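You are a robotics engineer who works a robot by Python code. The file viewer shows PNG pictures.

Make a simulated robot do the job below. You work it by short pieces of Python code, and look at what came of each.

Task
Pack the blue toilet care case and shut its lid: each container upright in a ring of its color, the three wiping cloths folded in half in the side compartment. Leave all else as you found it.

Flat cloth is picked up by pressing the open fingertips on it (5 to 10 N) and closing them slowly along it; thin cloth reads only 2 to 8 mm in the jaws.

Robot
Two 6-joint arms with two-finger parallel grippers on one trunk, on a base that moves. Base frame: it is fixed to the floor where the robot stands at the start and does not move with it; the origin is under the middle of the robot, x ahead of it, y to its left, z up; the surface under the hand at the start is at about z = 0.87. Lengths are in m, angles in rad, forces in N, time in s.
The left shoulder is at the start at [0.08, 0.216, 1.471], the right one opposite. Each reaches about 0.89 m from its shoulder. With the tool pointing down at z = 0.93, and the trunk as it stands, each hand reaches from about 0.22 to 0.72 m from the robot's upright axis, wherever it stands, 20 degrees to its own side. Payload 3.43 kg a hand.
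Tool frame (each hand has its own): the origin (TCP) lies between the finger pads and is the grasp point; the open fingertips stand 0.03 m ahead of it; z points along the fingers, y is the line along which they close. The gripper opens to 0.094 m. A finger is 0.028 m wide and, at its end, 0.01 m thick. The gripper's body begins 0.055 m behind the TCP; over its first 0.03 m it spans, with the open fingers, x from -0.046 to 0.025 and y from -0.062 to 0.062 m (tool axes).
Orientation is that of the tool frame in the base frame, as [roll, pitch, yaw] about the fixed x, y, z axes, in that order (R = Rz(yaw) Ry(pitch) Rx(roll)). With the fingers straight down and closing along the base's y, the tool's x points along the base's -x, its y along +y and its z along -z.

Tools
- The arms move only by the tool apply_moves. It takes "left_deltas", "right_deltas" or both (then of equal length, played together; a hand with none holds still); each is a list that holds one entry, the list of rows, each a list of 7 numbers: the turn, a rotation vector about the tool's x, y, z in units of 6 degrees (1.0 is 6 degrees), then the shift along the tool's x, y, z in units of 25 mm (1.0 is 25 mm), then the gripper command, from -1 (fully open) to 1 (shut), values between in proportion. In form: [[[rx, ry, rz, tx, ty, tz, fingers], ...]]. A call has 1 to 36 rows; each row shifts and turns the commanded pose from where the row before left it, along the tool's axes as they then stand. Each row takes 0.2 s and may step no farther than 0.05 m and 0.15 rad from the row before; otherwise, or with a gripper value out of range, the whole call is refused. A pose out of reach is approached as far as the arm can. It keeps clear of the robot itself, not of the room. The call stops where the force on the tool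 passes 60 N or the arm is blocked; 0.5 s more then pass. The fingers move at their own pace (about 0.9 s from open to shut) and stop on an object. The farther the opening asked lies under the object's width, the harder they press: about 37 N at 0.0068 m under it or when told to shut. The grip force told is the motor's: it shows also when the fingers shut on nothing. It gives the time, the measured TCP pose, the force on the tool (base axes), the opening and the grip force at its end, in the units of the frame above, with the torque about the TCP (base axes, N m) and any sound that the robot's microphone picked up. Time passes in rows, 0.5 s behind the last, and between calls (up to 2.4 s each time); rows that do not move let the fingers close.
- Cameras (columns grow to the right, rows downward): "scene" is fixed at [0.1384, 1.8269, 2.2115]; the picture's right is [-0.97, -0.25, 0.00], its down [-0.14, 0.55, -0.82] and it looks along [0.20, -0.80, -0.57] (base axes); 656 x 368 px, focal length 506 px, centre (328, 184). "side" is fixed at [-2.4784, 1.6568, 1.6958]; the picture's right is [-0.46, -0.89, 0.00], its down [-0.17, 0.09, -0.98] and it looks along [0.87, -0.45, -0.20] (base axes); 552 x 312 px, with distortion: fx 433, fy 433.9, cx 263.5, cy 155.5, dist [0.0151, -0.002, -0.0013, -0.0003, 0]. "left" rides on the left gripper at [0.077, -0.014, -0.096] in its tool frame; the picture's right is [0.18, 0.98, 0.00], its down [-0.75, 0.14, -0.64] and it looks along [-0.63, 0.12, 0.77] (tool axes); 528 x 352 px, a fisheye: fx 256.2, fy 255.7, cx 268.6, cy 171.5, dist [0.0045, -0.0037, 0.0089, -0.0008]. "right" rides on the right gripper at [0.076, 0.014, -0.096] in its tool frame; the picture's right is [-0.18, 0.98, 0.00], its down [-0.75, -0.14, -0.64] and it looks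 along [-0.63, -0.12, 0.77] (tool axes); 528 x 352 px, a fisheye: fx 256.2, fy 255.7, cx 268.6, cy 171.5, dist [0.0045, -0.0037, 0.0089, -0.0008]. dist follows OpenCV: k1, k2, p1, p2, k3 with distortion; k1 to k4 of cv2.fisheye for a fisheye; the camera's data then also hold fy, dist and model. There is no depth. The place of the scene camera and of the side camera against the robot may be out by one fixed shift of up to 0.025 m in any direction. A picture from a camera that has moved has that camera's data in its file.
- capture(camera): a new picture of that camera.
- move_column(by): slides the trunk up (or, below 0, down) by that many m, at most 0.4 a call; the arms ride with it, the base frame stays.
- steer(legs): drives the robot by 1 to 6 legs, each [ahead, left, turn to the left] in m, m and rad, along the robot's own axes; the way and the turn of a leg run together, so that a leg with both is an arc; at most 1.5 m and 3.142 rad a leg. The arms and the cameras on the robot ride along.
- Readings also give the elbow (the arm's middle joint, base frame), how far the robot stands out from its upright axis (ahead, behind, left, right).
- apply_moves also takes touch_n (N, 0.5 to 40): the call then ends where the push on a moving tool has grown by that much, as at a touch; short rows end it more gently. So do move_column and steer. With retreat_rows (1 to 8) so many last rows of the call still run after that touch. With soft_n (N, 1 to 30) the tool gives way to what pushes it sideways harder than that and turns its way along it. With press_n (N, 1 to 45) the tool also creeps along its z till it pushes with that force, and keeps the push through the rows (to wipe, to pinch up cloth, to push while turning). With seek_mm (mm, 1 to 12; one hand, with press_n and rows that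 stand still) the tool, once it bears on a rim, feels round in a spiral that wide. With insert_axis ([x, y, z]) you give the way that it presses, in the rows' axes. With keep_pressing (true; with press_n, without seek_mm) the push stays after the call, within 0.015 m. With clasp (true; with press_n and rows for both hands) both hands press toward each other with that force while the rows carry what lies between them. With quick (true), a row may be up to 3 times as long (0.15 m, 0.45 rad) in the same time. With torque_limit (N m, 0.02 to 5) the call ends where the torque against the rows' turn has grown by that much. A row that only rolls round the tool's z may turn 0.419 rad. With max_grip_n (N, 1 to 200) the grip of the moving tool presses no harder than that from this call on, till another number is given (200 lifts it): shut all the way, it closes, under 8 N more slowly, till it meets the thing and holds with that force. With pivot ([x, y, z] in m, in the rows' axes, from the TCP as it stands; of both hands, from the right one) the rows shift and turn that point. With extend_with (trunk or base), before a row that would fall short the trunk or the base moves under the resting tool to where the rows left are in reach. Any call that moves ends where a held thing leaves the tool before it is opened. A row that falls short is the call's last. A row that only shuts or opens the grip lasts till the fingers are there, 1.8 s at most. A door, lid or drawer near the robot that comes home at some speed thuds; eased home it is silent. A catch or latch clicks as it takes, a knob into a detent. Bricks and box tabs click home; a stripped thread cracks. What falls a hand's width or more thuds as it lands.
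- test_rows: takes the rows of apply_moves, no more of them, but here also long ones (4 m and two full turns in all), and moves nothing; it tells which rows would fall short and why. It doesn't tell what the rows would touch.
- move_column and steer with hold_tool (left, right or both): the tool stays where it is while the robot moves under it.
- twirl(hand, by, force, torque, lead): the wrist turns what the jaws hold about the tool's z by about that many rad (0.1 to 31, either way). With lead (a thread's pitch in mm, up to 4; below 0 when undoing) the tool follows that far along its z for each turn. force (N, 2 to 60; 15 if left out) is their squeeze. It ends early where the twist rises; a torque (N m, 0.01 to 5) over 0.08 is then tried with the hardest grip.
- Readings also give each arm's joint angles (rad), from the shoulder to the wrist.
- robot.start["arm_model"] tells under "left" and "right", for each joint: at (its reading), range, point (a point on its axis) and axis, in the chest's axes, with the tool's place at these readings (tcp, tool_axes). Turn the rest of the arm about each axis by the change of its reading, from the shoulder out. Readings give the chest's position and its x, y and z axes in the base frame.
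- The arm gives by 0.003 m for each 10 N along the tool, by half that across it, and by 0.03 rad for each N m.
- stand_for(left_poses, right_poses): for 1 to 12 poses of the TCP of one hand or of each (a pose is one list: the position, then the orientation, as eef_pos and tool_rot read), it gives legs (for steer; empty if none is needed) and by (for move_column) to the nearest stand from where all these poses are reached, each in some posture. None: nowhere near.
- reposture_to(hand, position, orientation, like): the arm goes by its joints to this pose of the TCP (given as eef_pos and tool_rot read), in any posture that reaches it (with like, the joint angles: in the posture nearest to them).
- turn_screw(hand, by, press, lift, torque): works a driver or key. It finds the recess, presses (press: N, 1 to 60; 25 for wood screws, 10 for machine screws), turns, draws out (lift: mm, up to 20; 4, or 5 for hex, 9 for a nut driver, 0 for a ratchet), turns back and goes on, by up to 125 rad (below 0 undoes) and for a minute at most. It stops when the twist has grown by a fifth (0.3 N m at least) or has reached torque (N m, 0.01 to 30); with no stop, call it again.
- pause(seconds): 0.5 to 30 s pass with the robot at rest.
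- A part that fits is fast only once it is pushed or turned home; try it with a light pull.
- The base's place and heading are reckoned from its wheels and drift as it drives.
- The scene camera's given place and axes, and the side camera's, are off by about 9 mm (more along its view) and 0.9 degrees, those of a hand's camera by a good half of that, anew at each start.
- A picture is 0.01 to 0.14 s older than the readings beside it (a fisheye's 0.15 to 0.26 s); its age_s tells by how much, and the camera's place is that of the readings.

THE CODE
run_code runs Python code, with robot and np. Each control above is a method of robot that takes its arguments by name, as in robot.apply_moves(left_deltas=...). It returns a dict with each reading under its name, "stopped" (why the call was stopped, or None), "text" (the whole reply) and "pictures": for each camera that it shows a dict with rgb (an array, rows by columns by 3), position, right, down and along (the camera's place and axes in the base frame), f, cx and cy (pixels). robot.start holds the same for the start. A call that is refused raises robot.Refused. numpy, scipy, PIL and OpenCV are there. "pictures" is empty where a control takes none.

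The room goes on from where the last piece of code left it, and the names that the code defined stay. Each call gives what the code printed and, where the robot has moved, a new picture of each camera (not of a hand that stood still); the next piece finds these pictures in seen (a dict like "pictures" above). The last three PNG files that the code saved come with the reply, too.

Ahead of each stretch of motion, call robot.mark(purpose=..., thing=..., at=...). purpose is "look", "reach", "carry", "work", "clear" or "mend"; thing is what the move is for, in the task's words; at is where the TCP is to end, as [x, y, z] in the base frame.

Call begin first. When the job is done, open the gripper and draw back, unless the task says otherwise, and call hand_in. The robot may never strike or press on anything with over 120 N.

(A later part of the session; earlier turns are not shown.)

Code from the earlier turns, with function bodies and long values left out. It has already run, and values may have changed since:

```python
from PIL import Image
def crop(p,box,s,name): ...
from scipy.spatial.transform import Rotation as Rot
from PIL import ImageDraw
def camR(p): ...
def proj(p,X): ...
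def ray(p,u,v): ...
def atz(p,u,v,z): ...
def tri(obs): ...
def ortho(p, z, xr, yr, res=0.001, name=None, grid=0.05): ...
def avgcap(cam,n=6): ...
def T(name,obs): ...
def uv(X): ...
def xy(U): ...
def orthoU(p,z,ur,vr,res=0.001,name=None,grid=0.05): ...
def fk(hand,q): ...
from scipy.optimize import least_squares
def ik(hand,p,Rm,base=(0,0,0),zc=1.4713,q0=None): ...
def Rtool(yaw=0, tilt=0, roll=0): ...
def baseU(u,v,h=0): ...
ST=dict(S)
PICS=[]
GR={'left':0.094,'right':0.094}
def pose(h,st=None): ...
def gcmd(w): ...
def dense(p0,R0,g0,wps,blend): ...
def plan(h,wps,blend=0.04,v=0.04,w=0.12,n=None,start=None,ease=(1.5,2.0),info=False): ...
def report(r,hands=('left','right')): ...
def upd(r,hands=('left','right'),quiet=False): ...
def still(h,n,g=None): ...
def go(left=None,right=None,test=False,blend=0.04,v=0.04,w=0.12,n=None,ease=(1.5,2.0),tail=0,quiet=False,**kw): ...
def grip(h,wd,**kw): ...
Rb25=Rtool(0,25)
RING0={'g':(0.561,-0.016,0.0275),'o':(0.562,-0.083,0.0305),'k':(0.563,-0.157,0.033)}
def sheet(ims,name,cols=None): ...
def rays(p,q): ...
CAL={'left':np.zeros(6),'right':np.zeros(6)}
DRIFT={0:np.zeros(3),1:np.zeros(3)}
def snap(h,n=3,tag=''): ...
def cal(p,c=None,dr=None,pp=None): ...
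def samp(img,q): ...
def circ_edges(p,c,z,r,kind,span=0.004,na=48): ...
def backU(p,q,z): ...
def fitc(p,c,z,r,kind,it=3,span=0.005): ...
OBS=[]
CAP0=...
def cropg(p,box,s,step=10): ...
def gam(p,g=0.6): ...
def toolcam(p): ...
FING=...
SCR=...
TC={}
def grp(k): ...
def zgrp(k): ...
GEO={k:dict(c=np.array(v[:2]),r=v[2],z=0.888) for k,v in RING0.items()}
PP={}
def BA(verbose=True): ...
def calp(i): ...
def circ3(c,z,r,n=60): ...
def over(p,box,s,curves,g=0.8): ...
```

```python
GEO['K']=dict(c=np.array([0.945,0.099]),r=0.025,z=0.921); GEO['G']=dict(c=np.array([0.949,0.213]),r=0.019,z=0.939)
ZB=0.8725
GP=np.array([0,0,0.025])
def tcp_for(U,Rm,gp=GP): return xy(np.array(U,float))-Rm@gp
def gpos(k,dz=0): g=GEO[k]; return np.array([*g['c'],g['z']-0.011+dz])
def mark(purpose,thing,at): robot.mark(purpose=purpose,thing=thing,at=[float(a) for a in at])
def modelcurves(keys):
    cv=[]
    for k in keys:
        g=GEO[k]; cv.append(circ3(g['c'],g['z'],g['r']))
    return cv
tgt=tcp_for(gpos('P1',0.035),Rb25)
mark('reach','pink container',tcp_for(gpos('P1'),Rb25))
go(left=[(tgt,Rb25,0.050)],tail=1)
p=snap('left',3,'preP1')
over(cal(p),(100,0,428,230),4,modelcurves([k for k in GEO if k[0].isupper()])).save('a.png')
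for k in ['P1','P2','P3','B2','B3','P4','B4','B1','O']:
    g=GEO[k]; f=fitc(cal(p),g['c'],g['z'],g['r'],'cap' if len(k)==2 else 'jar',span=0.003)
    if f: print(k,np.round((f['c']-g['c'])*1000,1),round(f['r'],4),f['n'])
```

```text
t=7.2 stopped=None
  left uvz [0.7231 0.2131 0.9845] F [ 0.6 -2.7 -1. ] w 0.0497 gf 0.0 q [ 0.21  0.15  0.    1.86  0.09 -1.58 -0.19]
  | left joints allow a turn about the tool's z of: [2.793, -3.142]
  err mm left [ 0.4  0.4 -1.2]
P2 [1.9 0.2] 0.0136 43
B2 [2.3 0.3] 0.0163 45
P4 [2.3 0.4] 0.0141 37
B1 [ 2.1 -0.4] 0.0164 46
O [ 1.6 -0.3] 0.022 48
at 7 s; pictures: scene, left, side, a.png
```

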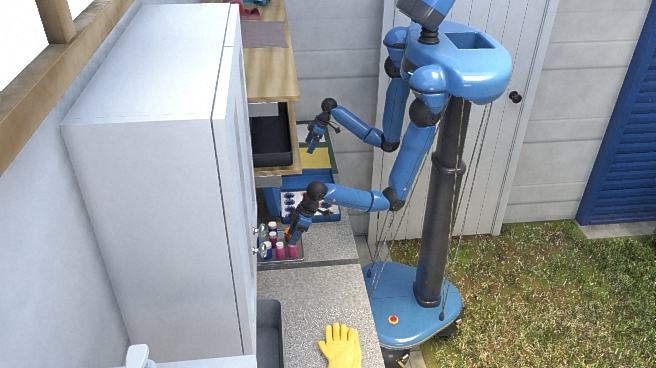

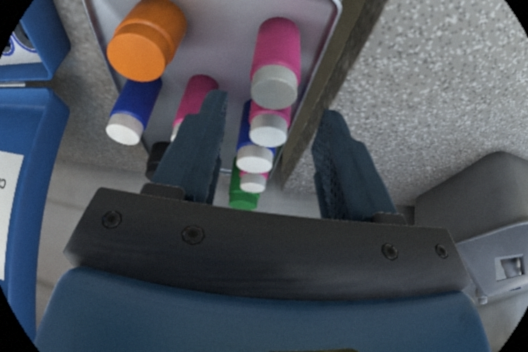

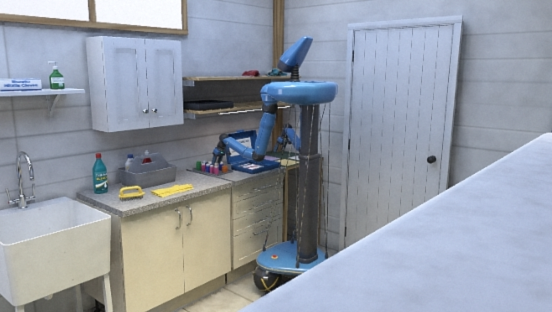

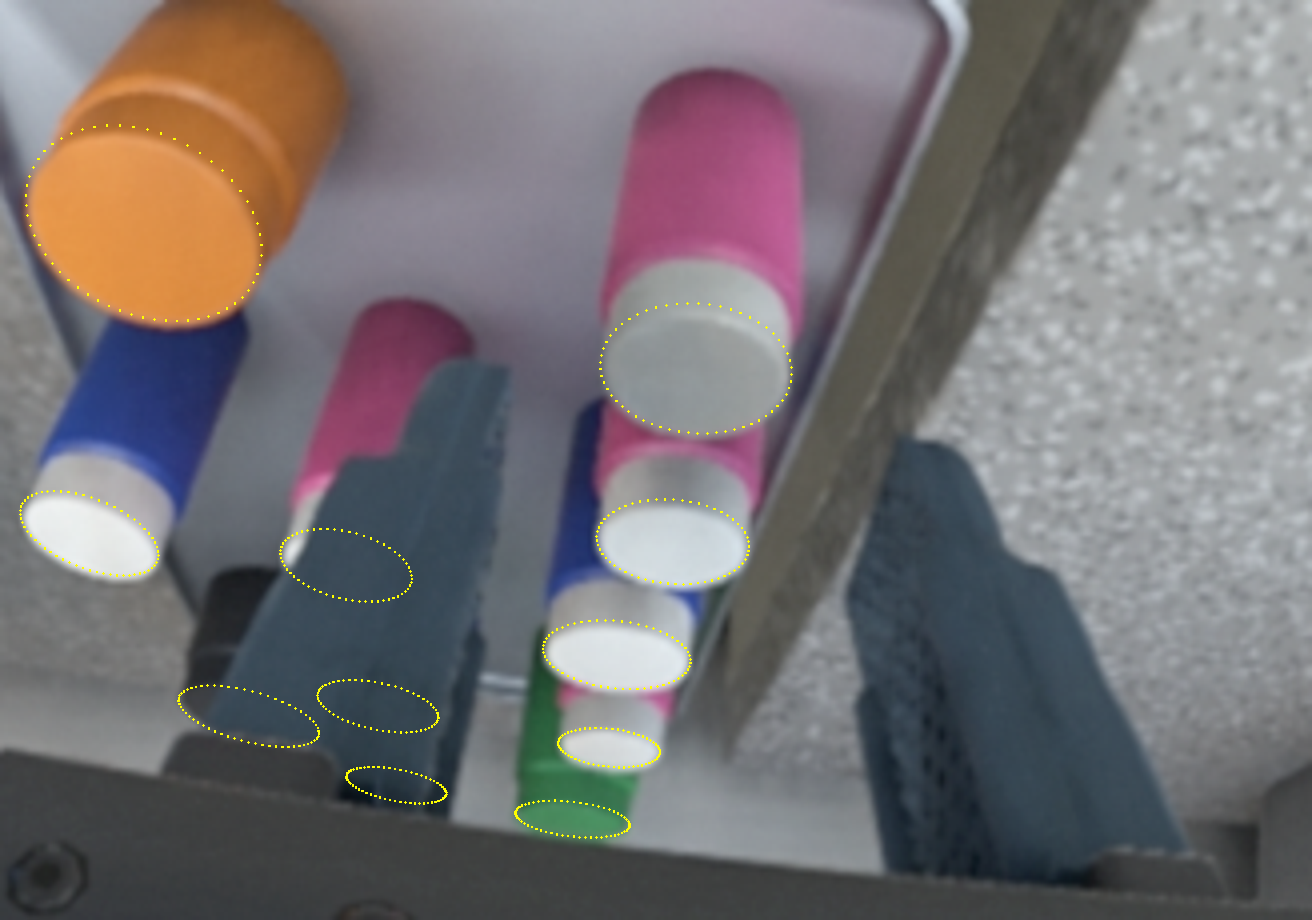

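```python
def addobs(i,keys,nmin=24,span=0.003,show=True):
    p=cal(PICS[i]); s=''
    for k in keys:
        g=GEO[k]; kind='ring' if k[0].islower() else ('cap' if len(k)==2 else 'jar')
        f=fitc(p,g['c'],g['z'],g['r'],kind,span=span)
        if f and f['n']>=nmin and abs(f['r']-g['r'])<0.001: OBS.append((i,k,f['q'])); s+=' %s%s n%d'%(k,np.round((f['c']-g['c'])*1000,1),f['n'])
    if show: print(i,s)
addobs(len(PICS)-1,['P2','B2','P4','B1','O'])
BA()
tgt=tcp_for(gpos('P1'),Rb25)
go(left=[(tgt,Rb25)],v=0.02)
grip('left',0.021)
p=snap('left',3,'gripP1')
over(cal(p),(150,0,400,230),4,modelcurves(['P1'])+[circ3(GEO['P1']['c'],ZB,0.0147)]).save('a.png')
print(ST['left_tool_rot'],Rot.from_matrix(Rb25).as_euler('xyz'))
```

```text
8  P2[1.9 0.2] n43 B2[2.3 0.3] n45 P4[2.3 0.4] n37 B1[ 2.1 -0.4] n46 O[ 1.6 -0.3] n48
cost 78.45627609512944 2846
{'left': array([-11.6,   0.7,   4.9,  -1.9,   3.5,   1.1]), 'right': array([ 1.6,  4.2,  0.1, -8.4, -3.1,  4.5])} drift [ 1.1 -0.3  0.3] fg [0.0135 0.0293 0.0007] sc [ 0.0234 -0.0644  0.0216  0.0394]
finger res px [ 0.2  0.   0.2  0.   0.1 -0.5 -0.3  0.8 -0.   0.3 -0.  -0.1 -0.  -0.1
 -0.  -0.2  0.3  0.1 -0.1  0.   0.   0.2  0.1 -1.1 -0.1 -0.3 -0.   0.
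  0.   0.2 -0.  -0.1]
{0: [0.2, 0.0, 0.2, -0.8, -1.0, 0.7], 1: [0.1, -0.1, 0.0, -0.4, -0.4, -0.6], 2: [-0.5, 0.1, 0.1, 0.6, -0.0, -0.3], 4: [1.5, 0.1, -0.1, -0.1, 2.0, 0.3], 5: [0.1, 0.1, -0.1, -0.3, -0.1, -0.2], 6: [-0.1, -0.1, 0.1, 0.6, -0.4, -0.1], 7: [-0.2, 0.0, 0.0, 0.4, 0.2, 0.5], 8: [-0.5, -0.2, -0.3, -0.1, 0.8, -0.4]}
B1 [0.8052 0.0953] 0.0164 0.9387
B2 [0.8279 0.213 ] 0.0164 0.9387
B3 [0.8764 0.1547] 0.0164 0.9387
B4 [0.94   0.1547] 0.0164 0.9387
O [0.7362 0.1188] 0.022 0.9189
P1 [0.7343 0.2129] 0.0138 0.9387
P2 [0.78   0.2174] 0.0138 0.9387
P3 [0.8049 0.1544] 0.0138 0.9387
P4 [0.8826 0.2177] 0.0138 0.9387
b0 [ 0.7293 -0.0103] 0.0237 0.89
b1 [ 0.7294 -0.0605] 0.0237 0.89
b2 [ 0.7296 -0.1104] 0.0237 0.89
b3 [ 0.7298 -0.1606] 0.0237 0.89
g [ 0.5727 -0.0138] 0.0269 0.89
k [ 0.5732 -0.1509] 0.0326 0.89
o [ 0.573  -0.0789] 0.0298 0.89
p0 [ 0.6545 -0.0106] 0.0213 0.89
p1 [ 0.6547 -0.0607] 0.0213 0.89
p2 [ 0.6548 -0.1105] 0.0213 0.89
p3 [ 0.655  -0.1605] 0.0213 0.89
t=8.3 stopped=None
  left uvz [0.7237 0.2127 0.9509] F [ 0.7 -2.4  1. ] w 0.0497 gf 0.1 q [ 0.22  0.13  0.    1.78  0.1  -1.48 -0.21]
  | left joints allow a turn about the tool's z of: [2.793, -3.142]
  err mm left [-0.  -0.2  0.6]
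t=9.3 stopped=None
  left uvz [0.724  0.2128 0.9506] F [ 0.8 -2.3  1. ] w 0.0295 gf 32.6 q [ 0.22  0.13  0.    1.78  0.1  -1.48 -0.21]
  | left_mean force: [1.51, -1.95, 0.97]
  | right_mean force: [-2.14, -0.08, 2.56]
  | left joints allow a turn about the tool's z of: [2.793, -3.142]
[-3.136, 0.433, -2.794] [-3.14159265  0.43633231 -2.7925268 ]
at 9 s; pictures: scene, left, side, a.png
```

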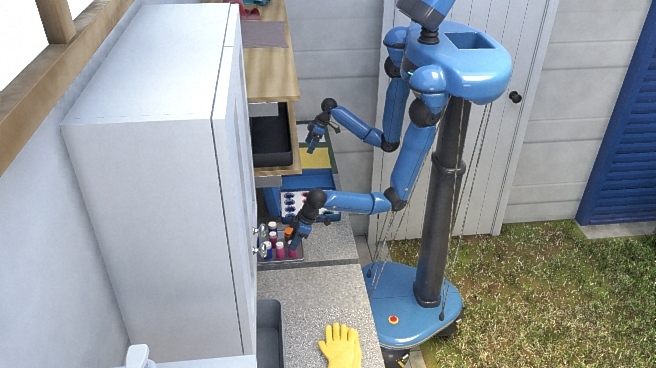

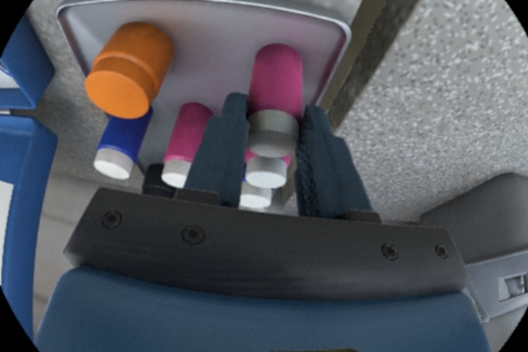

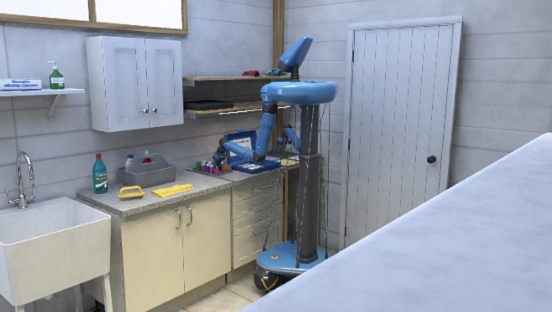

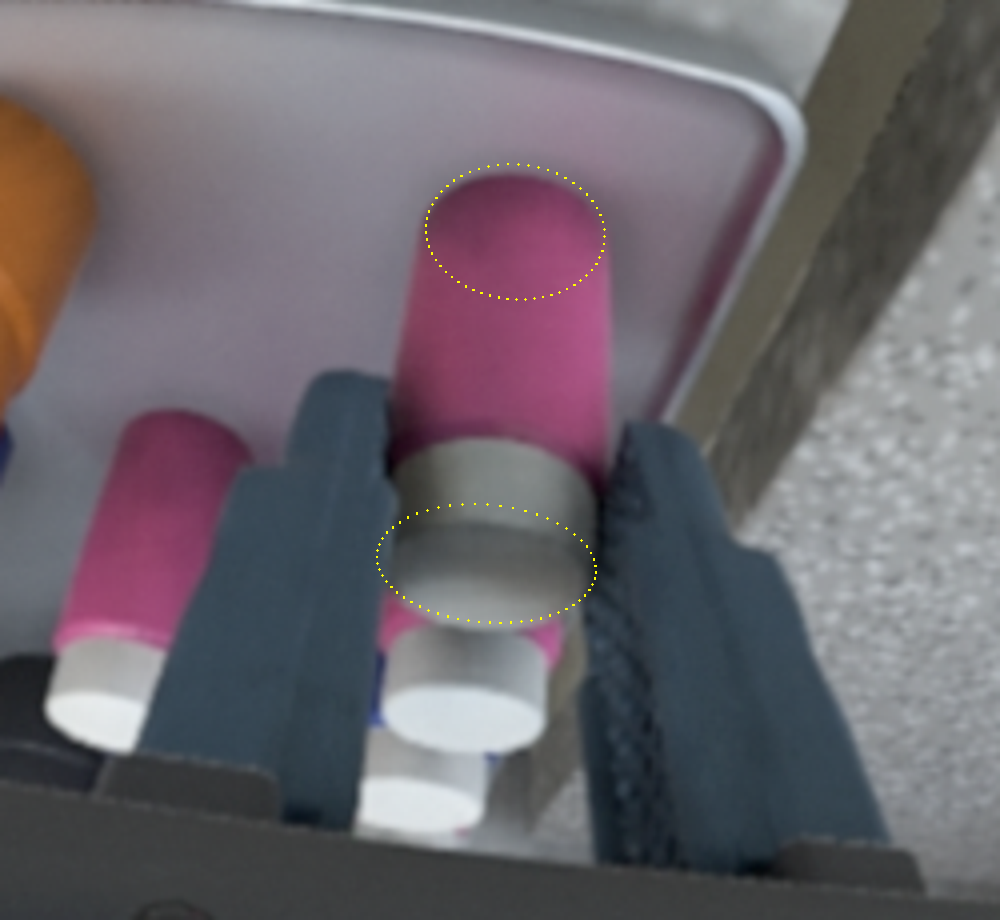

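```python
HOLD={}
def sethold(k):
    t,Rt=pose('left'); g=GEO[k]
    HOLD.update(k=k,b=Rt.T@(xy([*g['c'],ZB])-t),ax=Rt.T@np.array([0,0,1.]),h=g['z']-ZB)
def tcp_b(U,Rm): return xy(np.array(U,float))-Rm@HOLD['b']
def heldU():
    t,Rt=pose('left'); return uv(t+Rt@HOLD['b']),uv(Rt@HOLD['ax'])
sethold('P1')
c=GEO['P1']['c']; d=GEO['p3']['c']
mark('carry','pink container',tcp_b([*d,ZB],Rb25))
go(left=[(tcp_b([*c,0.955],Rb25),Rb25),(tcp_b([*d,0.945],Rb25),Rb25),(tcp_b([*d,0.903],Rb25),Rb25)],blend=[0.035,0.03],tail=1)
p=snap('left',3,'hoverP1'); print(heldU())
B,ax=heldU()
over(cal(p),(150,0,400,230),4,modelcurves([k for k in GEO if k[0].islower()])+[circ3(B[:2],B[2],0.015),circ3(B[:2],B[2]+HOLD['h'],0.0138)]).save('a.png')
addobs(len(PICS)-1,[k for k in GEO if k[0].islower()])
```

```text
t=12.5 stopped=None
  left uvz [ 0.6429 -0.1611  0.9797] F [-0.  -1.2  0.6] w 0.0295 gf 32.5 q [-0.76  0.21  0.    1.76 -0.3  -1.64  0.68]
  | left joints allow a turn about the tool's z of: [3.665, -2.269]
  err mm left [-1.5 -0.  -1.4]
(array([ 0.6539255 , -0.16035743,  0.90170001]), array([-0.009029  , -0.00828819,  0.99992489]))
10  p0[-0.4  0.2] n42 b0[-1.2 -0.5] n30 p1[-0.5  0.4] n48 b1[-1.  -0.1] n43 p2[-0.5  0.5] n48
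at 13 s; pictures: scene, left, side, a.png
```

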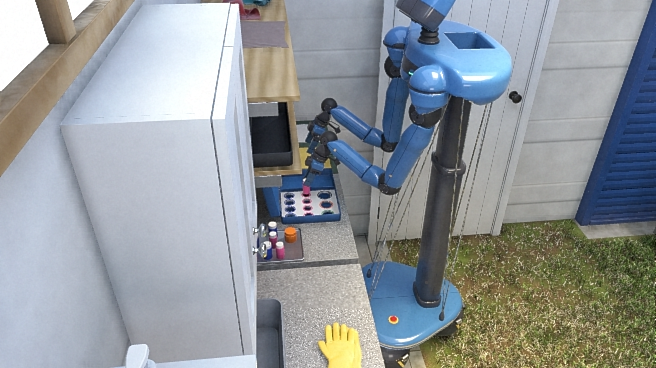

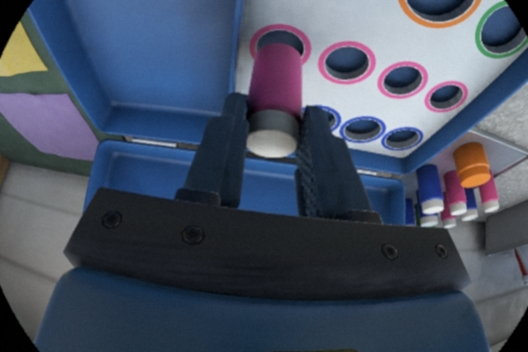

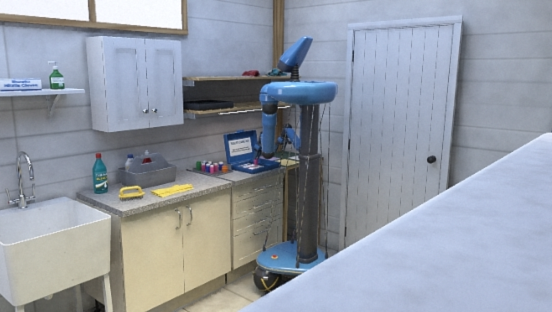

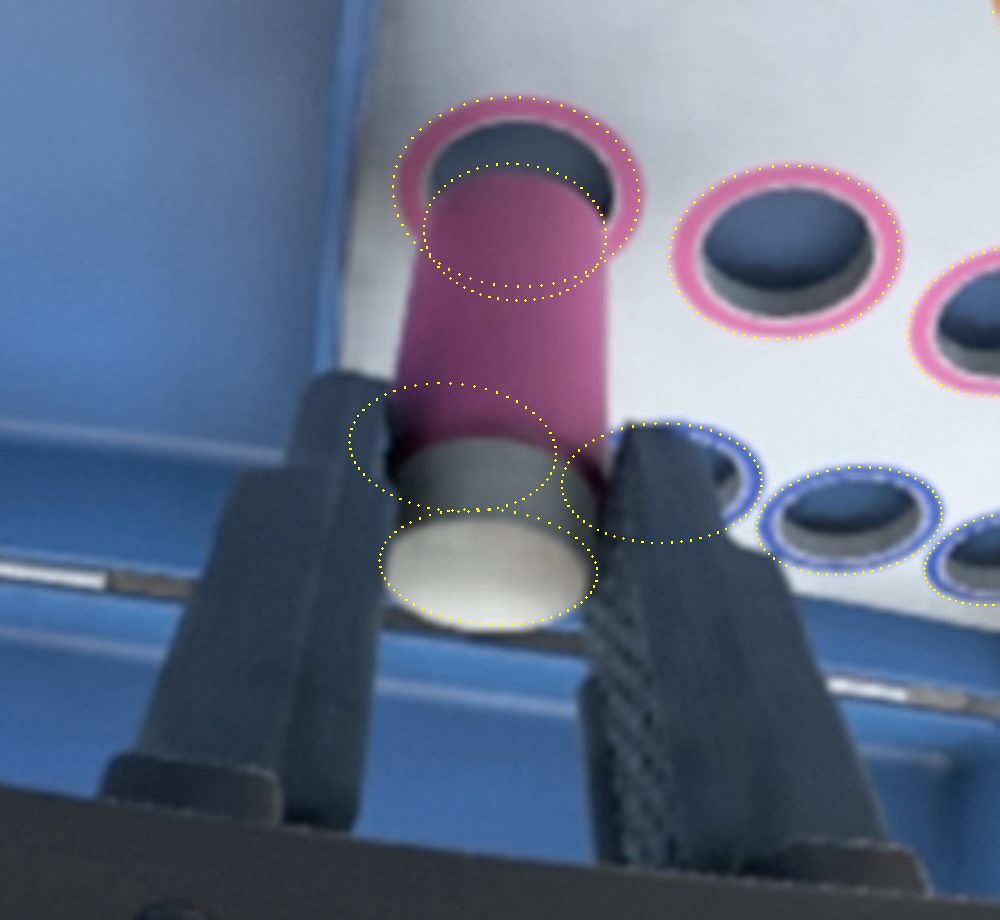

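```python
def insert(du=0,dv=0,zb=0.870,Rm=None,touch=6):
    t,Rt=pose('left'); B,_=heldU()
    sh=xy([du,dv,0]); wps=[(t+sh+[0,0,zb-B[2]],Rt)]
    if np.hypot(du,dv)>0.0004: wps=[(t+sh+[0,0,min(-0.001,0.895-B[2])],Rt)]+wps
    r=go(left=wps,v=0.006,blend=0.002,ease=(0.5,0.5),touch_n=touch); print('bottom',np.round(heldU()[0],4)); return r
insert(0.0,0.0003)
p=snap('left',2,'inP1'); crop(p,(150,0,400,230),3,'a.png')
```

```text
t=14.3 stopped=None
  left uvz [ 0.6437 -0.1617  0.9504] F [ 1.2 -0.1  5.5] w 0.0295 gf 32.9 q [-0.76  0.19  0.    1.69 -0.3  -1.55  0.71]
  | left joints allow a turn about the tool's z of: [3.665, -2.269]
  err mm left [ 0.8 -0.9  2.4]
bottom [ 0.6552 -0.1611  0.8725]
at 14 s; pictures: scene, left, side, a.png
```

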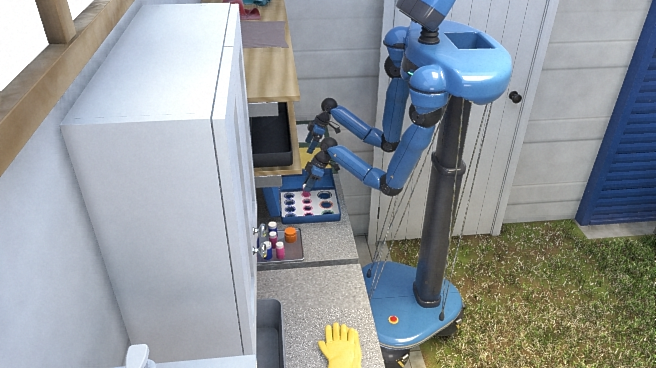

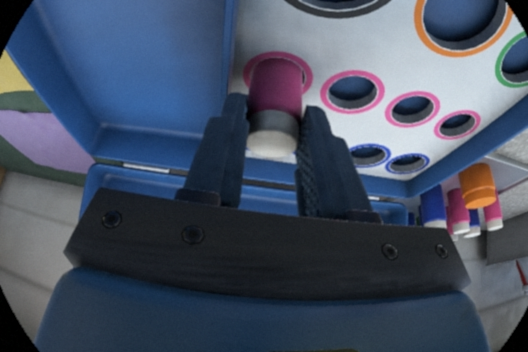

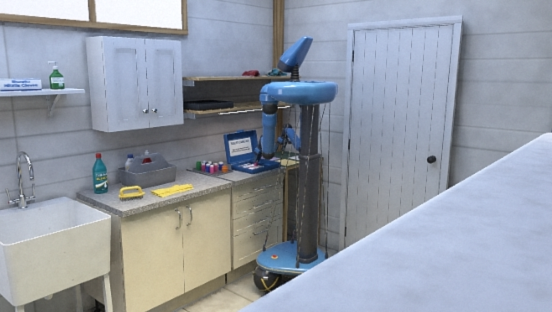

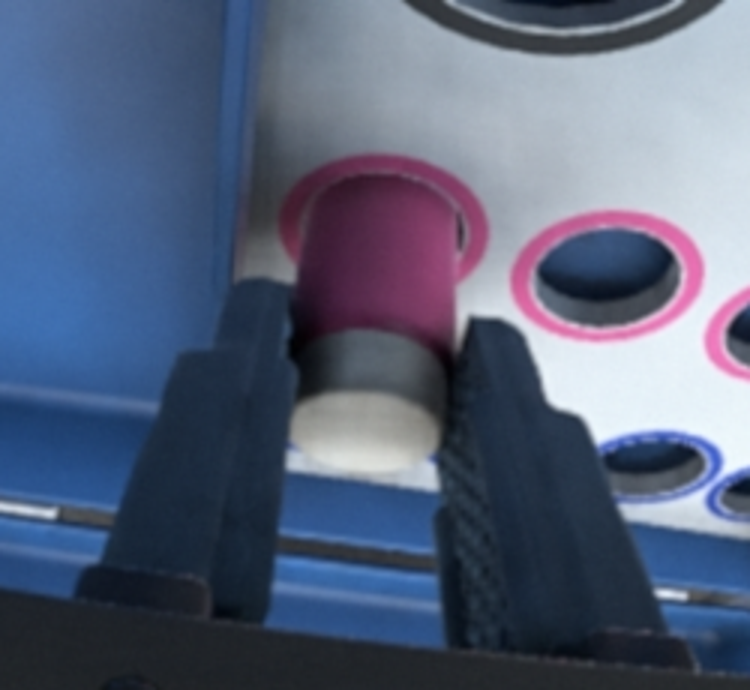

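```python
def seq(h,wps,pre=None,post=None,blend=0.04,v=0.04,w=0.12,tail=0,ease=(1.5,2.0),**kw):
    rows=[]
    if pre is not None: rows+=still(h,1,pre); GR[h]=pre
    r_,g=plan(h,wps,blend,v,w,ease=ease); rows+=r_+still(h,tail,g)
    if post is not None: rows+=still(h,1,post); g=post
    r=robot.apply_moves(**{h+'_deltas':[rows]},**kw); GR[h]=g; upd(r,(h,))
    print('  err mm',np.round(1000*uv(pose(h)[0]-wps[-1][0]),1),'rot mrad',np.round(1000*uv(Rot.from_matrix(pose(h)[1]@wps[-1][1].T).as_rotvec()),0),len(rows),'rows')
    return r
DIA={'P':0.030,'B':0.035,'O':0.046,'K':0.052,'G':0.040}
NAME={'P':'pink container','B':'blue container','O':'orange container','K':'black container','G':'green container'}
def fetch(k,Rm=None,zup=0.975):
    Rm=Rb25 if Rm is None else Rm
    t,Rt=pose('left'); G=uv(t+Rt@GP); old=HOLD['k']; g=gpos(k); wo=DIA[k[0]]+0.018
    mark('reach',NAME[k[0]],tcp_for(g,Rm))
    wps=[(t+[0,0,zup-G[2]],Rt,DIA[old[0]]+0.008)]; bl=[0.02]
    if g[0]>0.76: wps.append((tcp_for([min(0.745,g[0]),max(g[1]-0.03,0.10),zup+0.005],Rm),Rm,wo)); bl.append(0.06)
    wps+=[(tcp_for([g[0],g[1],zup+0.003],Rm),Rm,wo),(tcp_for(g,Rm),Rm,wo)]; bl.append(0.02)
    return seq('left',wps,pre=DIA[old[0]]+0.008,blend=bl,tail=1,ease=(1.5,3))
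fetch('O')
p=snap('left',3,'atO')
over(cal(p),(100,0,428,230),3.5,modelcurves(['O','P2','P3','B1','B2','B3','B4','K','G'])+[circ3(GEO['O']['c'],ZB,0.023)]).save('a.png')
addobs(len(PICS)-1,['O','P2','P3','B1','B2','B3','B4'],nmin=30)
```

```text
t=18.6 stopped=None
  left uvz [0.7242 0.1193 0.9279] F [ 1.1 -2.1  0.8] w 0.0645 gf 0.1 q [-0.03  0.1   0.    1.75 -0.01 -1.42  0.02]
  | left joints allow a turn about the tool's z of: [2.967, -2.967]
  err mm [-1.5  0.5 -2.6] rot mrad [ 5.  7. -1.] 15 rows
12  O[2.  0.3] n38
at 19 s; pictures: scene, left, side, a.png
```

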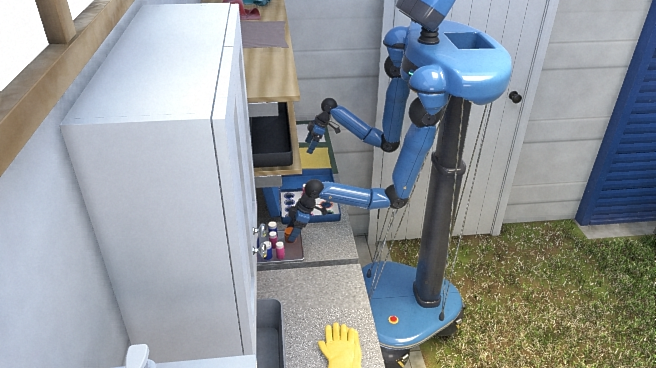

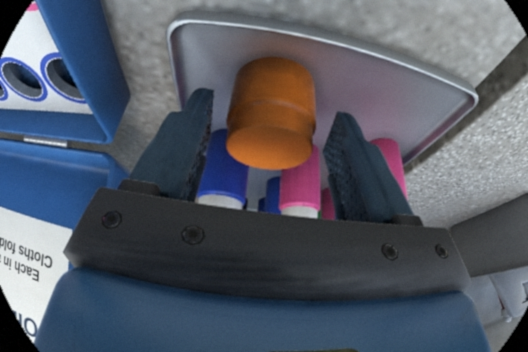

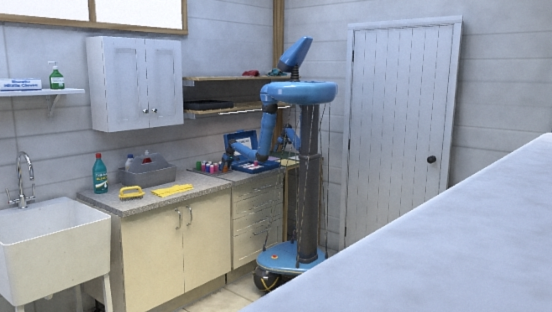

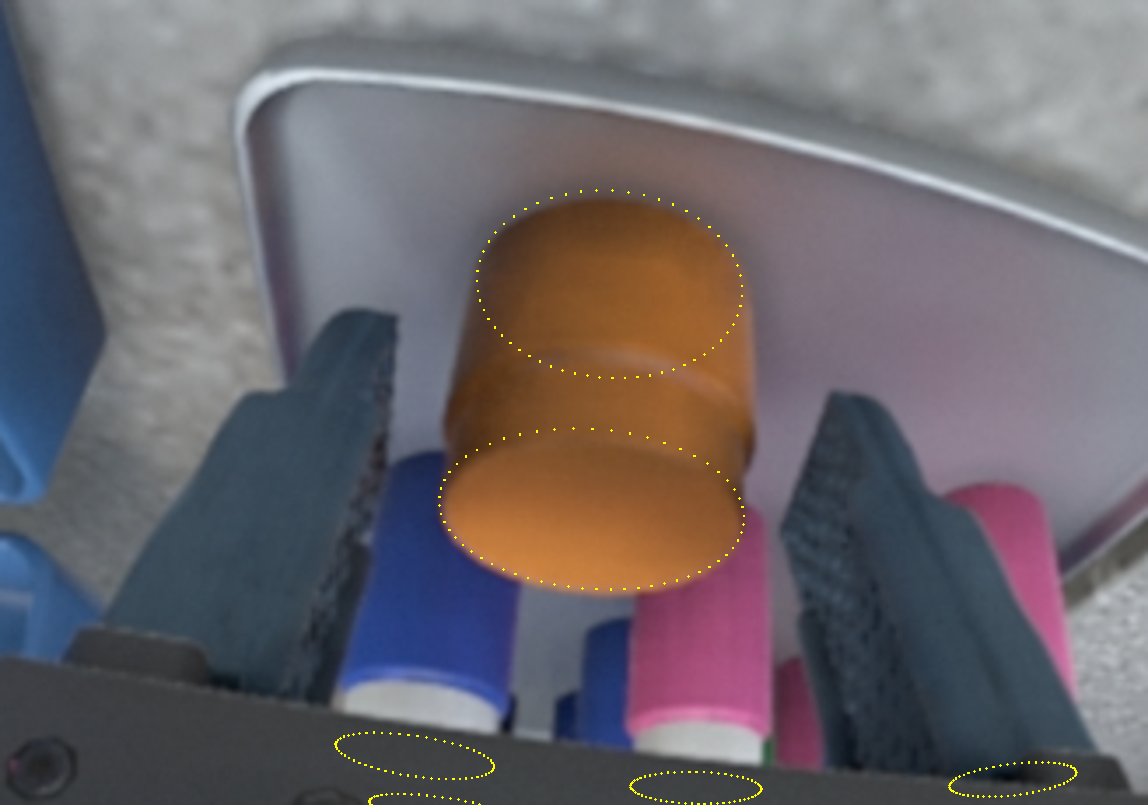

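```python
addobs(10,[],show=False)
BA(False); print({h:np.round(CAL[h]*1000,1) for h in CAL}); print({k:(np.round(GEO[k]['c'],4).tolist(),round(GEO[k]['z'],4)) for k in ['O','P2','B1','o','p2','b3']})
def carry(k,ring,Rm=None,zt=0.955,zh=0.902):
    sethold(k); t,Rt=pose('left'); Rm=Rb25 if Rm is None else Rm; c=GEO[k]['c']; d=GEO[ring]['c']
    mark('carry',NAME[k[0]],tcp_b([*d,ZB],Rm))
    wps=[(t+[0,0,zt-ZB],Rt)]; bl=[0.03]
    if c[0]>0.76 and d[0]>0.6: wps.append((tcp_b([min(0.73,max(d[0],0.70)),0.09,zt],Rb25),Rb25)); bl.append(0.05)
    elif c[0]>0.76: wps.append((tcp_b([0.70,0.09,zt],Rb25),Rb25)); bl.append(0.06)
    wps+=[(tcp_b([*d,zt-0.003],Rm),Rm),(tcp_b([*d,zh],Rm),Rm)]; bl.append(0.025)
    return seq('left',wps,blend=bl,tail=1,ease=(1.5,3))
def hovercheck(ring,name='a.png'):
    k=HOLD['k']; p=snap('left',3,'hover'+k); B,ax=heldU(); print('held bottom',np.round(B,4),'axis',np.round(ax,3),'ring',np.round(GEO[ring]['c'],4))
    free=[a for a in GEO if a[0].islower() and a not in FILLED]
    offs=[]
    for a in free:
        g=GEO[a]; f=fitc(cal(p),g['c'],g['z'],g['r'],'ring',span=0.003)
        if f and f['n']>=20 and abs(f['r']-g['r'])<0.0008: offs.append((a,np.round((f['c']-g['c'])*1000,1).tolist(),f['n']))
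    print(offs)
    over(cal(p),(170,0,380,200),4,modelcurves([ring])+[circ3(B[:2],B[2],DIA[k[0]]/2),circ3(B[:2]+ax[:2]*HOLD['h'],B[2]+HOLD['h'],GEO[k]['r'])]).save(name)
    return p
FILLED={'p3'}
grip('left',0.038)
carry('O','o')
hovercheck('o');
```

```text
{'left': array([-11.5,   0.6,   4.9,  -2.2,   2.5,   1.2]), 'right': array([ 1.7,  4.3,  0.1, -8.1, -3.3,  5.1])}
{'O': ([0.7362, 0.119], np.float64(0.9192)), 'P2': ([0.7799, 0.2174], np.float64(0.9391)), 'B1': ([0.8052, 0.0955], np.float64(0.9391)), 'o': ([0.5731, -0.0786], np.float64(0.89)), 'p2': ([0.655, -0.1103], np.float64(0.89)), 'b3': ([0.7299, -0.1604], np.float64(0.89))}
t=19.6 stopped=None
  left uvz [0.7245 0.1193 0.9279] F [ 1.4 -2.   0.8] w 0.0458 gf 30.4 q [-0.03  0.1   0.    1.75 -0.01 -1.42  0.02]
  | left_mean force: [1.84, -1.51, 0.83]
  | right_mean force: [-2.17, 0.52, 0.23]
  | left joints allow a turn about the tool's z of: [2.967, -2.967]
t=22.6 stopped=None
  left uvz [ 0.5612 -0.0782  0.9579] F [ 1.  -2.4 -0.3] w 0.0458 gf 31.0 q [-0.74 -0.11  0.    2.08 -0.29 -1.63  0.68]
  | left joints allow a turn about the tool's z of: [3.665, -2.269]
  err mm [ 0.3 -0.3  0.6] rot mrad [-5.  3.  4.] 13 rows
held bottom [ 0.5732 -0.079   0.9026] axis [-0.005  0.011  1.   ] ring [ 0.5731 -0.0786]
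[('b1', [0.2, -0.3], 29), ('b2', [0.2, -0.7], 20)]
at 23 s; pictures: scene, left, side, a.png
```

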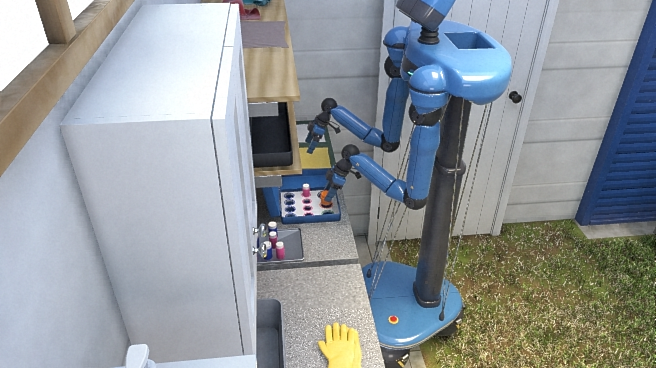

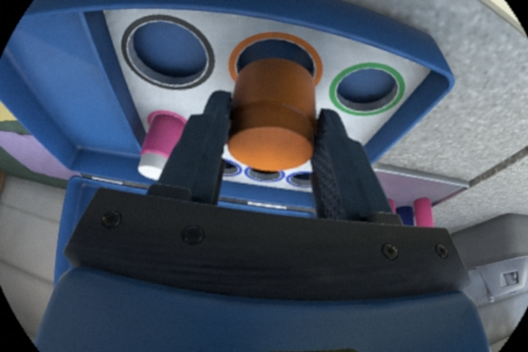

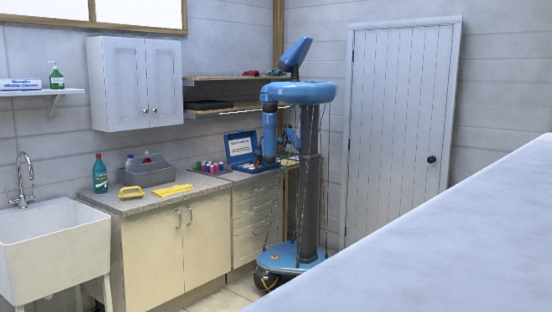

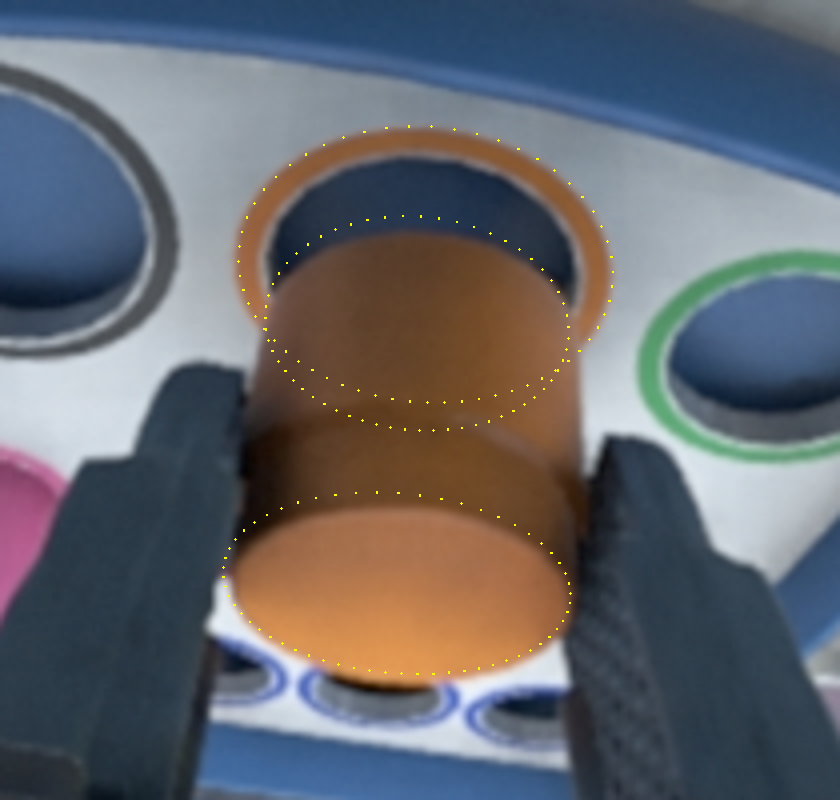

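```python
insert(-0.0013,0.0,zb=0.871)
p=snap('left',2,'inO'); crop(p,(150,0,400,230),3,'a.png')
```

```text
t=24.2 stopped=None
  left uvz [ 0.5603 -0.0781  0.9277] F [ 1.9 -2.8  1.8] w 0.0458 gf 31.2 q [-0.75 -0.13  0.    2.   -0.29 -1.54  0.71]
  | left joints allow a turn about the tool's z of: [3.665, -2.269]
  err mm left [0.4 0.  1.4]
bottom [ 0.5724 -0.0789  0.8724]
at 24 s; pictures: scene, left, side, a.png
```

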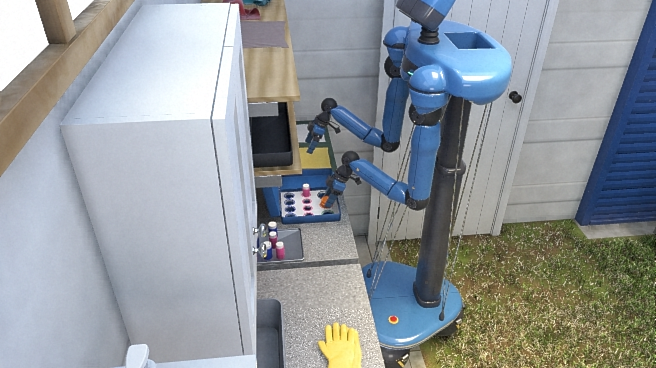

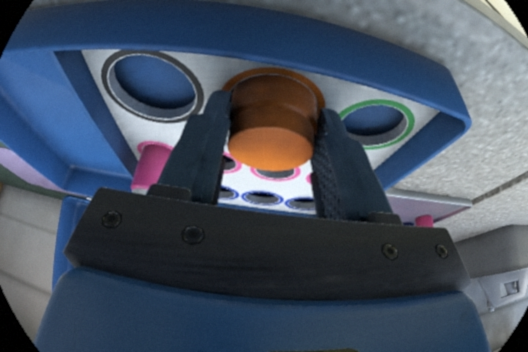

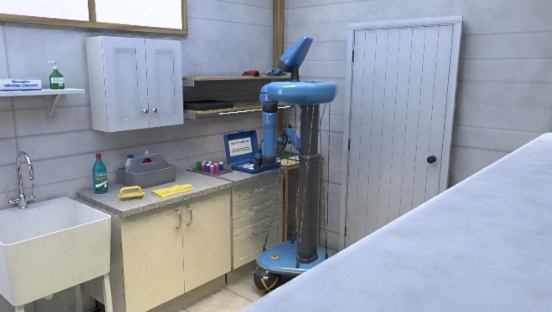

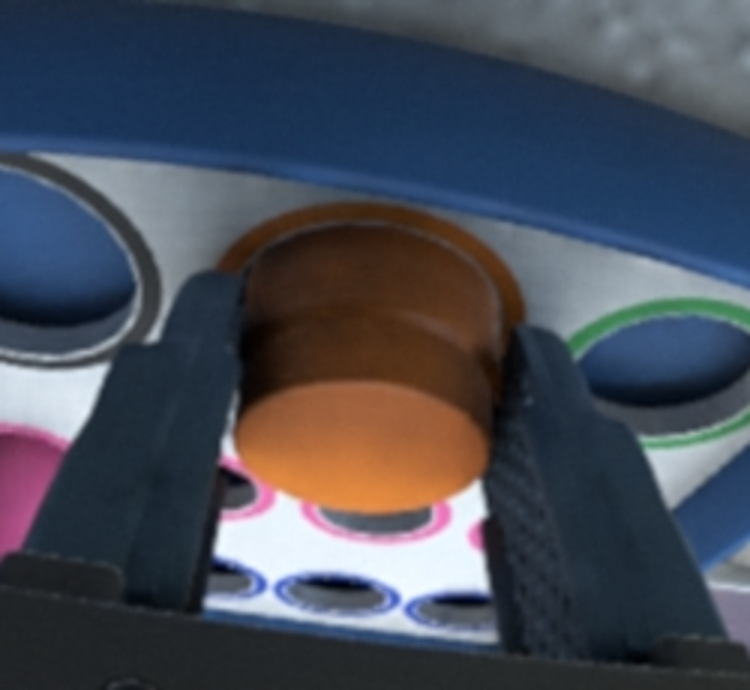

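```python
FILLED.add('o')
def take(k,ring,Rm=None,Rg=None):
    r=fetch(k,Rg)
    t,Rt=pose('left'); e=uv(t+Rt@GP)-gpos(k)
    assert not r['stopped'] and np.abs(e).max()<0.004,e
    snap('left',2,'at'+k)
    r=grip('left',DIA[k[0]]-0.008)
    assert abs(r['left_grip_width']-DIA[k[0]])<0.0045
    r=carry(k,ring,Rm); assert not r['stopped']
    hovercheck(ring)
take('P2','p2')
```

```text
t=28.2 stopped=None
  left uvz [0.7701 0.2171 0.9497] F [ 0.4 -2.1  1.5] w 0.0479 gf 0.1 q [ 0.2   0.25  0.    1.61  0.09 -1.43 -0.2 ]
  | left joints allow a turn about the tool's z of: [2.793, -3.142]
  err mm [ 0.7 -0.3 -1. ] rot mrad [ 1. -2. -1.] 16 rows
t=29.4 stopped=None
  left uvz [0.7696 0.2172 0.9504] F [ 0.7 -2.5  2. ] w 0.0295 gf 36.7 q [ 0.2   0.25  0.    1.61  0.09 -1.43 -0.2 ]
  | left_mean force: [1.51, -2.01, 1.72]
  | right_mean force: [-1.41, 0.45, 1.03]
  | left joints allow a turn about the tool's z of: [2.793, -3.142]
t=32.5 stopped=None
  left uvz [ 0.6459 -0.1104  0.9805] F [ 0.4 -0.7  0.2] w 0.0295 gf 36.7 q [-0.66  0.14  0.    1.87 -0.26 -1.65  0.59]
  | left joints allow a turn about the tool's z of: [3.491, -2.269]
  err mm [1.  0.1 0.6] rot mrad [-3.  5.  0.] 15 rows
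held bottom [ 0.6555 -0.1105  0.9025] axis [0.009 0.005 1.   ] ring [ 0.655  -0.1103]
[('p0', [-0.5, -1.4], 48), ('b0', [-1.4, -1.5], 34), ('p1', [-0.5, -0.8], 48), ('b1', [-1.6, -0.7], 22)]
at 33 s; pictures: scene, left, side, a.png
```

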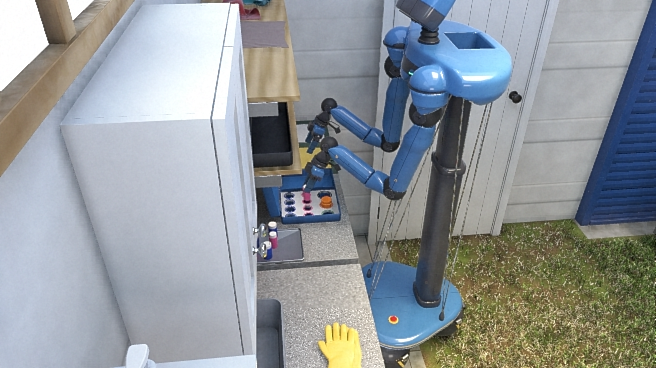

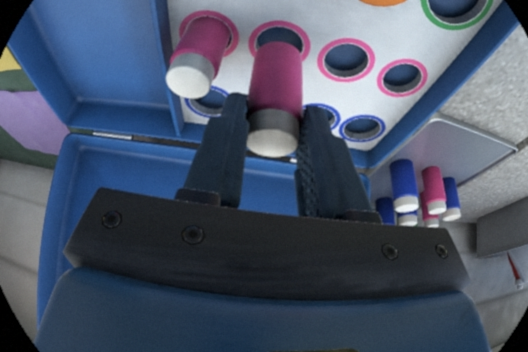

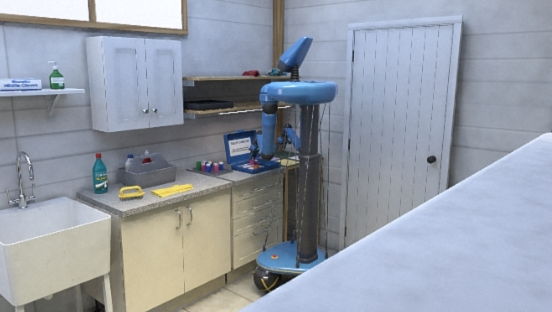

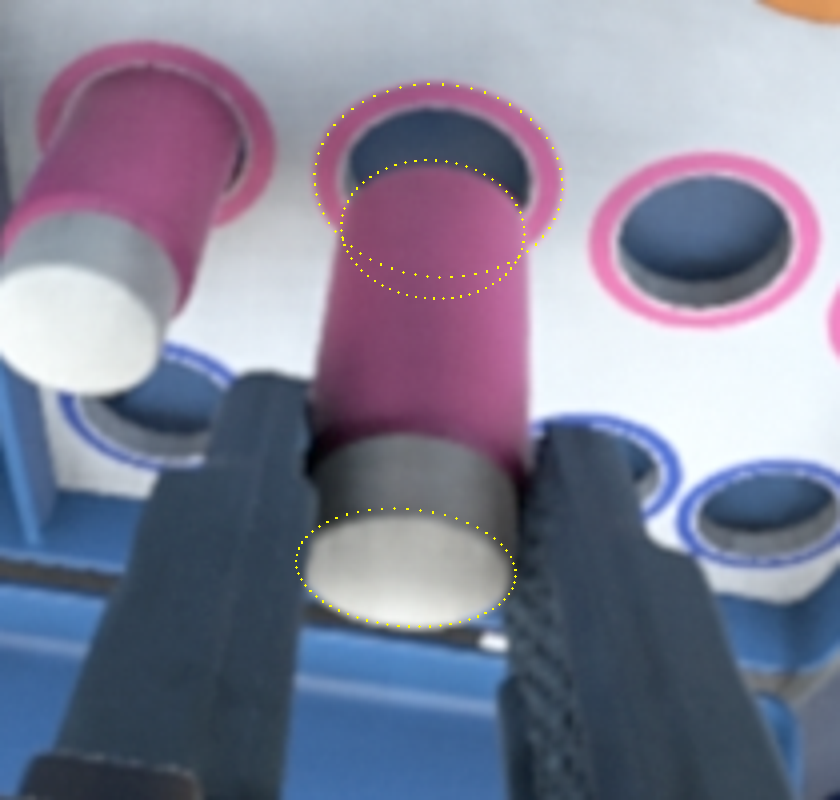

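```python
def put(ring,du=0,dv=0):
    r=insert(du,dv,zb=0.871); B,_=heldU()
    assert B[2]<0.8755,B
    snap('left',1,'in'+HOLD['k']); FILLED.add(ring)
put('p2',-0.001,0.0)
take('P3','p1')
```

```text
t=34.1 stopped=None
  left uvz [ 0.645  -0.111   0.9504] F [-0.  -1.5  3.3] w 0.0295 gf 36.0 q [-0.66  0.11  0.    1.8  -0.26 -1.56  0.62]
  | left joints allow a turn about the tool's z of: [3.491, -2.269]
  err mm left [ 0.1 -0.6  1.4]
bottom [ 0.655  -0.1109  0.8724]
t=37.8 stopped=None
  left uvz [0.7935 0.1549 0.9486] F [ 0.3 -2.   1.1] w 0.0475 gf 0.0 q [ 0.06  0.3   0.    1.55  0.03 -1.41 -0.06]
  | left joints allow a turn about the tool's z of: [2.793, -2.967]
  err mm [-0.7  0.4 -2.1] rot mrad [-0.  3. -4.] 15 rows
t=38.5 stopped=None
  left uvz [0.7938 0.155  0.9492] F [ 0.2 -2.   0.8] w 0.0295 gf 26.2 q [ 0.06  0.3   0.    1.55  0.03 -1.41 -0.06]
  | left_mean force: [0.91, -1.86, 0.98]
  | right_mean force: [-1.31, -0.31, 1.03]
  | left joints allow a turn about the tool's z of: [2.793, -2.967]
t=41.5 stopped=None
  left uvz [ 0.6434 -0.0613  0.978 ] F [ 0.6 -2.1 -0.1] w 0.0293 gf 36.5 q [-0.56  0.05  0.    1.96 -0.23 -1.63  0.5 ]
  | left joints allow a turn about the tool's z of: [3.491, -2.443]
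  err mm [ 0.1 -1.3 -0.6] rot mrad [ 0. -7.  8.] 13 rows
held bottom [ 0.6555 -0.0616  0.9014] axis [-0.012 -0.001  1.   ] ring [ 0.6549 -0.0604]
[('p0', [1.4, -0.1], 39), ('b3', [1.6, -0.6], 20)]
at 41 s; pictures: scene, left, side, a.png
```

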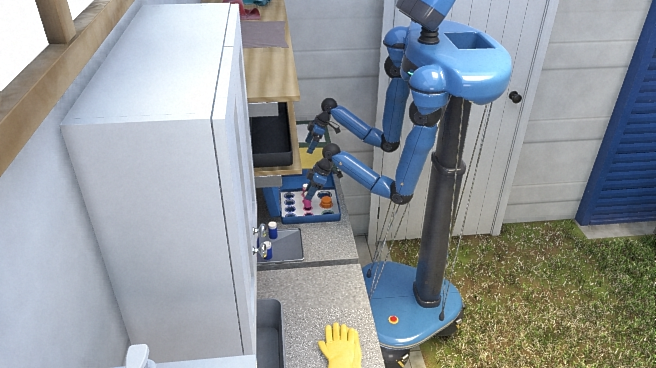

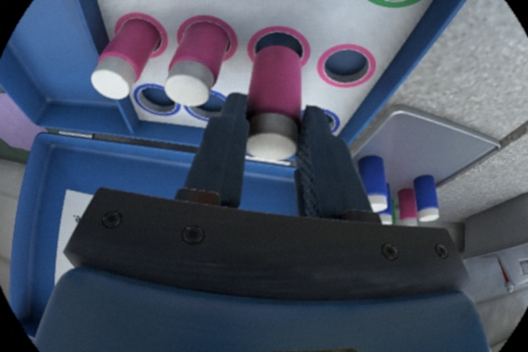

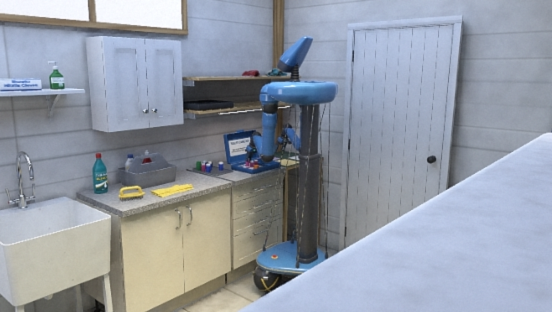

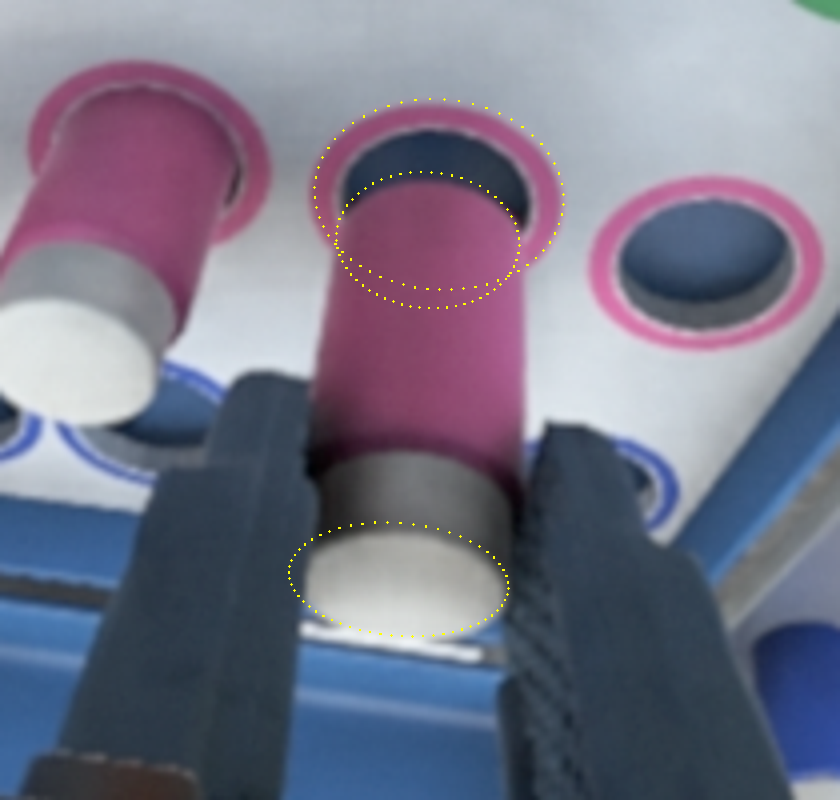

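```python
put('p1',0.0,0.001)
take('B1','b3')
```

```text
t=43.1 stopped=None
  left uvz [ 0.6437 -0.0598  0.949 ] F [ 1.  -2.7  3.9] w 0.0293 gf 36.2 q [-0.56  0.03  0.    1.89 -0.23 -1.54  0.52]
  | left joints allow a turn about the tool's z of: [3.491, -2.443]
  err mm left [0.2 0.5 1.4]
bottom [ 0.6559 -0.06    0.8725]
t=46.4 stopped=None
  left uvz [0.7952 0.0955 0.9484] F [ 1.  -1.1  0.5] w 0.0534 gf 0.0 q [-0.07  0.3   0.    1.54 -0.03 -1.4   0.07]
  | left joints allow a turn about the tool's z of: [2.967, -2.793]
  err mm [ 0.6  0.  -2.3] rot mrad [-1.  0.  1.] 13 rows
t=47.1 stopped=None
  left uvz [0.7955 0.0955 0.9481] F [ 1.1 -0.8  0.4] w 0.0347 gf 26.3 q [-0.07  0.3   0.    1.54 -0.03 -1.4   0.07]
  | left_mean force: [1.27, -0.48, 0.47]
  | right_mean force: [-0.51, -0.34, 1.75]
  | left joints allow a turn about the tool's z of: [2.967, -2.793]
t=50.2 stopped=None
  left uvz [ 0.719  -0.1608  0.9778] F [ 0.8 -2.   0.5] w 0.0344 gf 36.5 q [-0.65  0.37  0.    1.53 -0.26 -1.54  0.61]
  | left joints allow a turn about the tool's z of: [3.491, -2.269]
  err mm [-1.2 -0.3  0.2] rot mrad [-1.  1.  1.] 14 rows
held bottom [ 0.7286 -0.1608  0.9022] axis [-0.  0.  1.] ring [ 0.7299 -0.1604]
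[('b0', [0.8, -0.1], 31), ('b1', [0.6, -0.4], 48), ('b2', [0.5, -0.6], 38)]
at 50 s; pictures: scene, left, side, a.png
```

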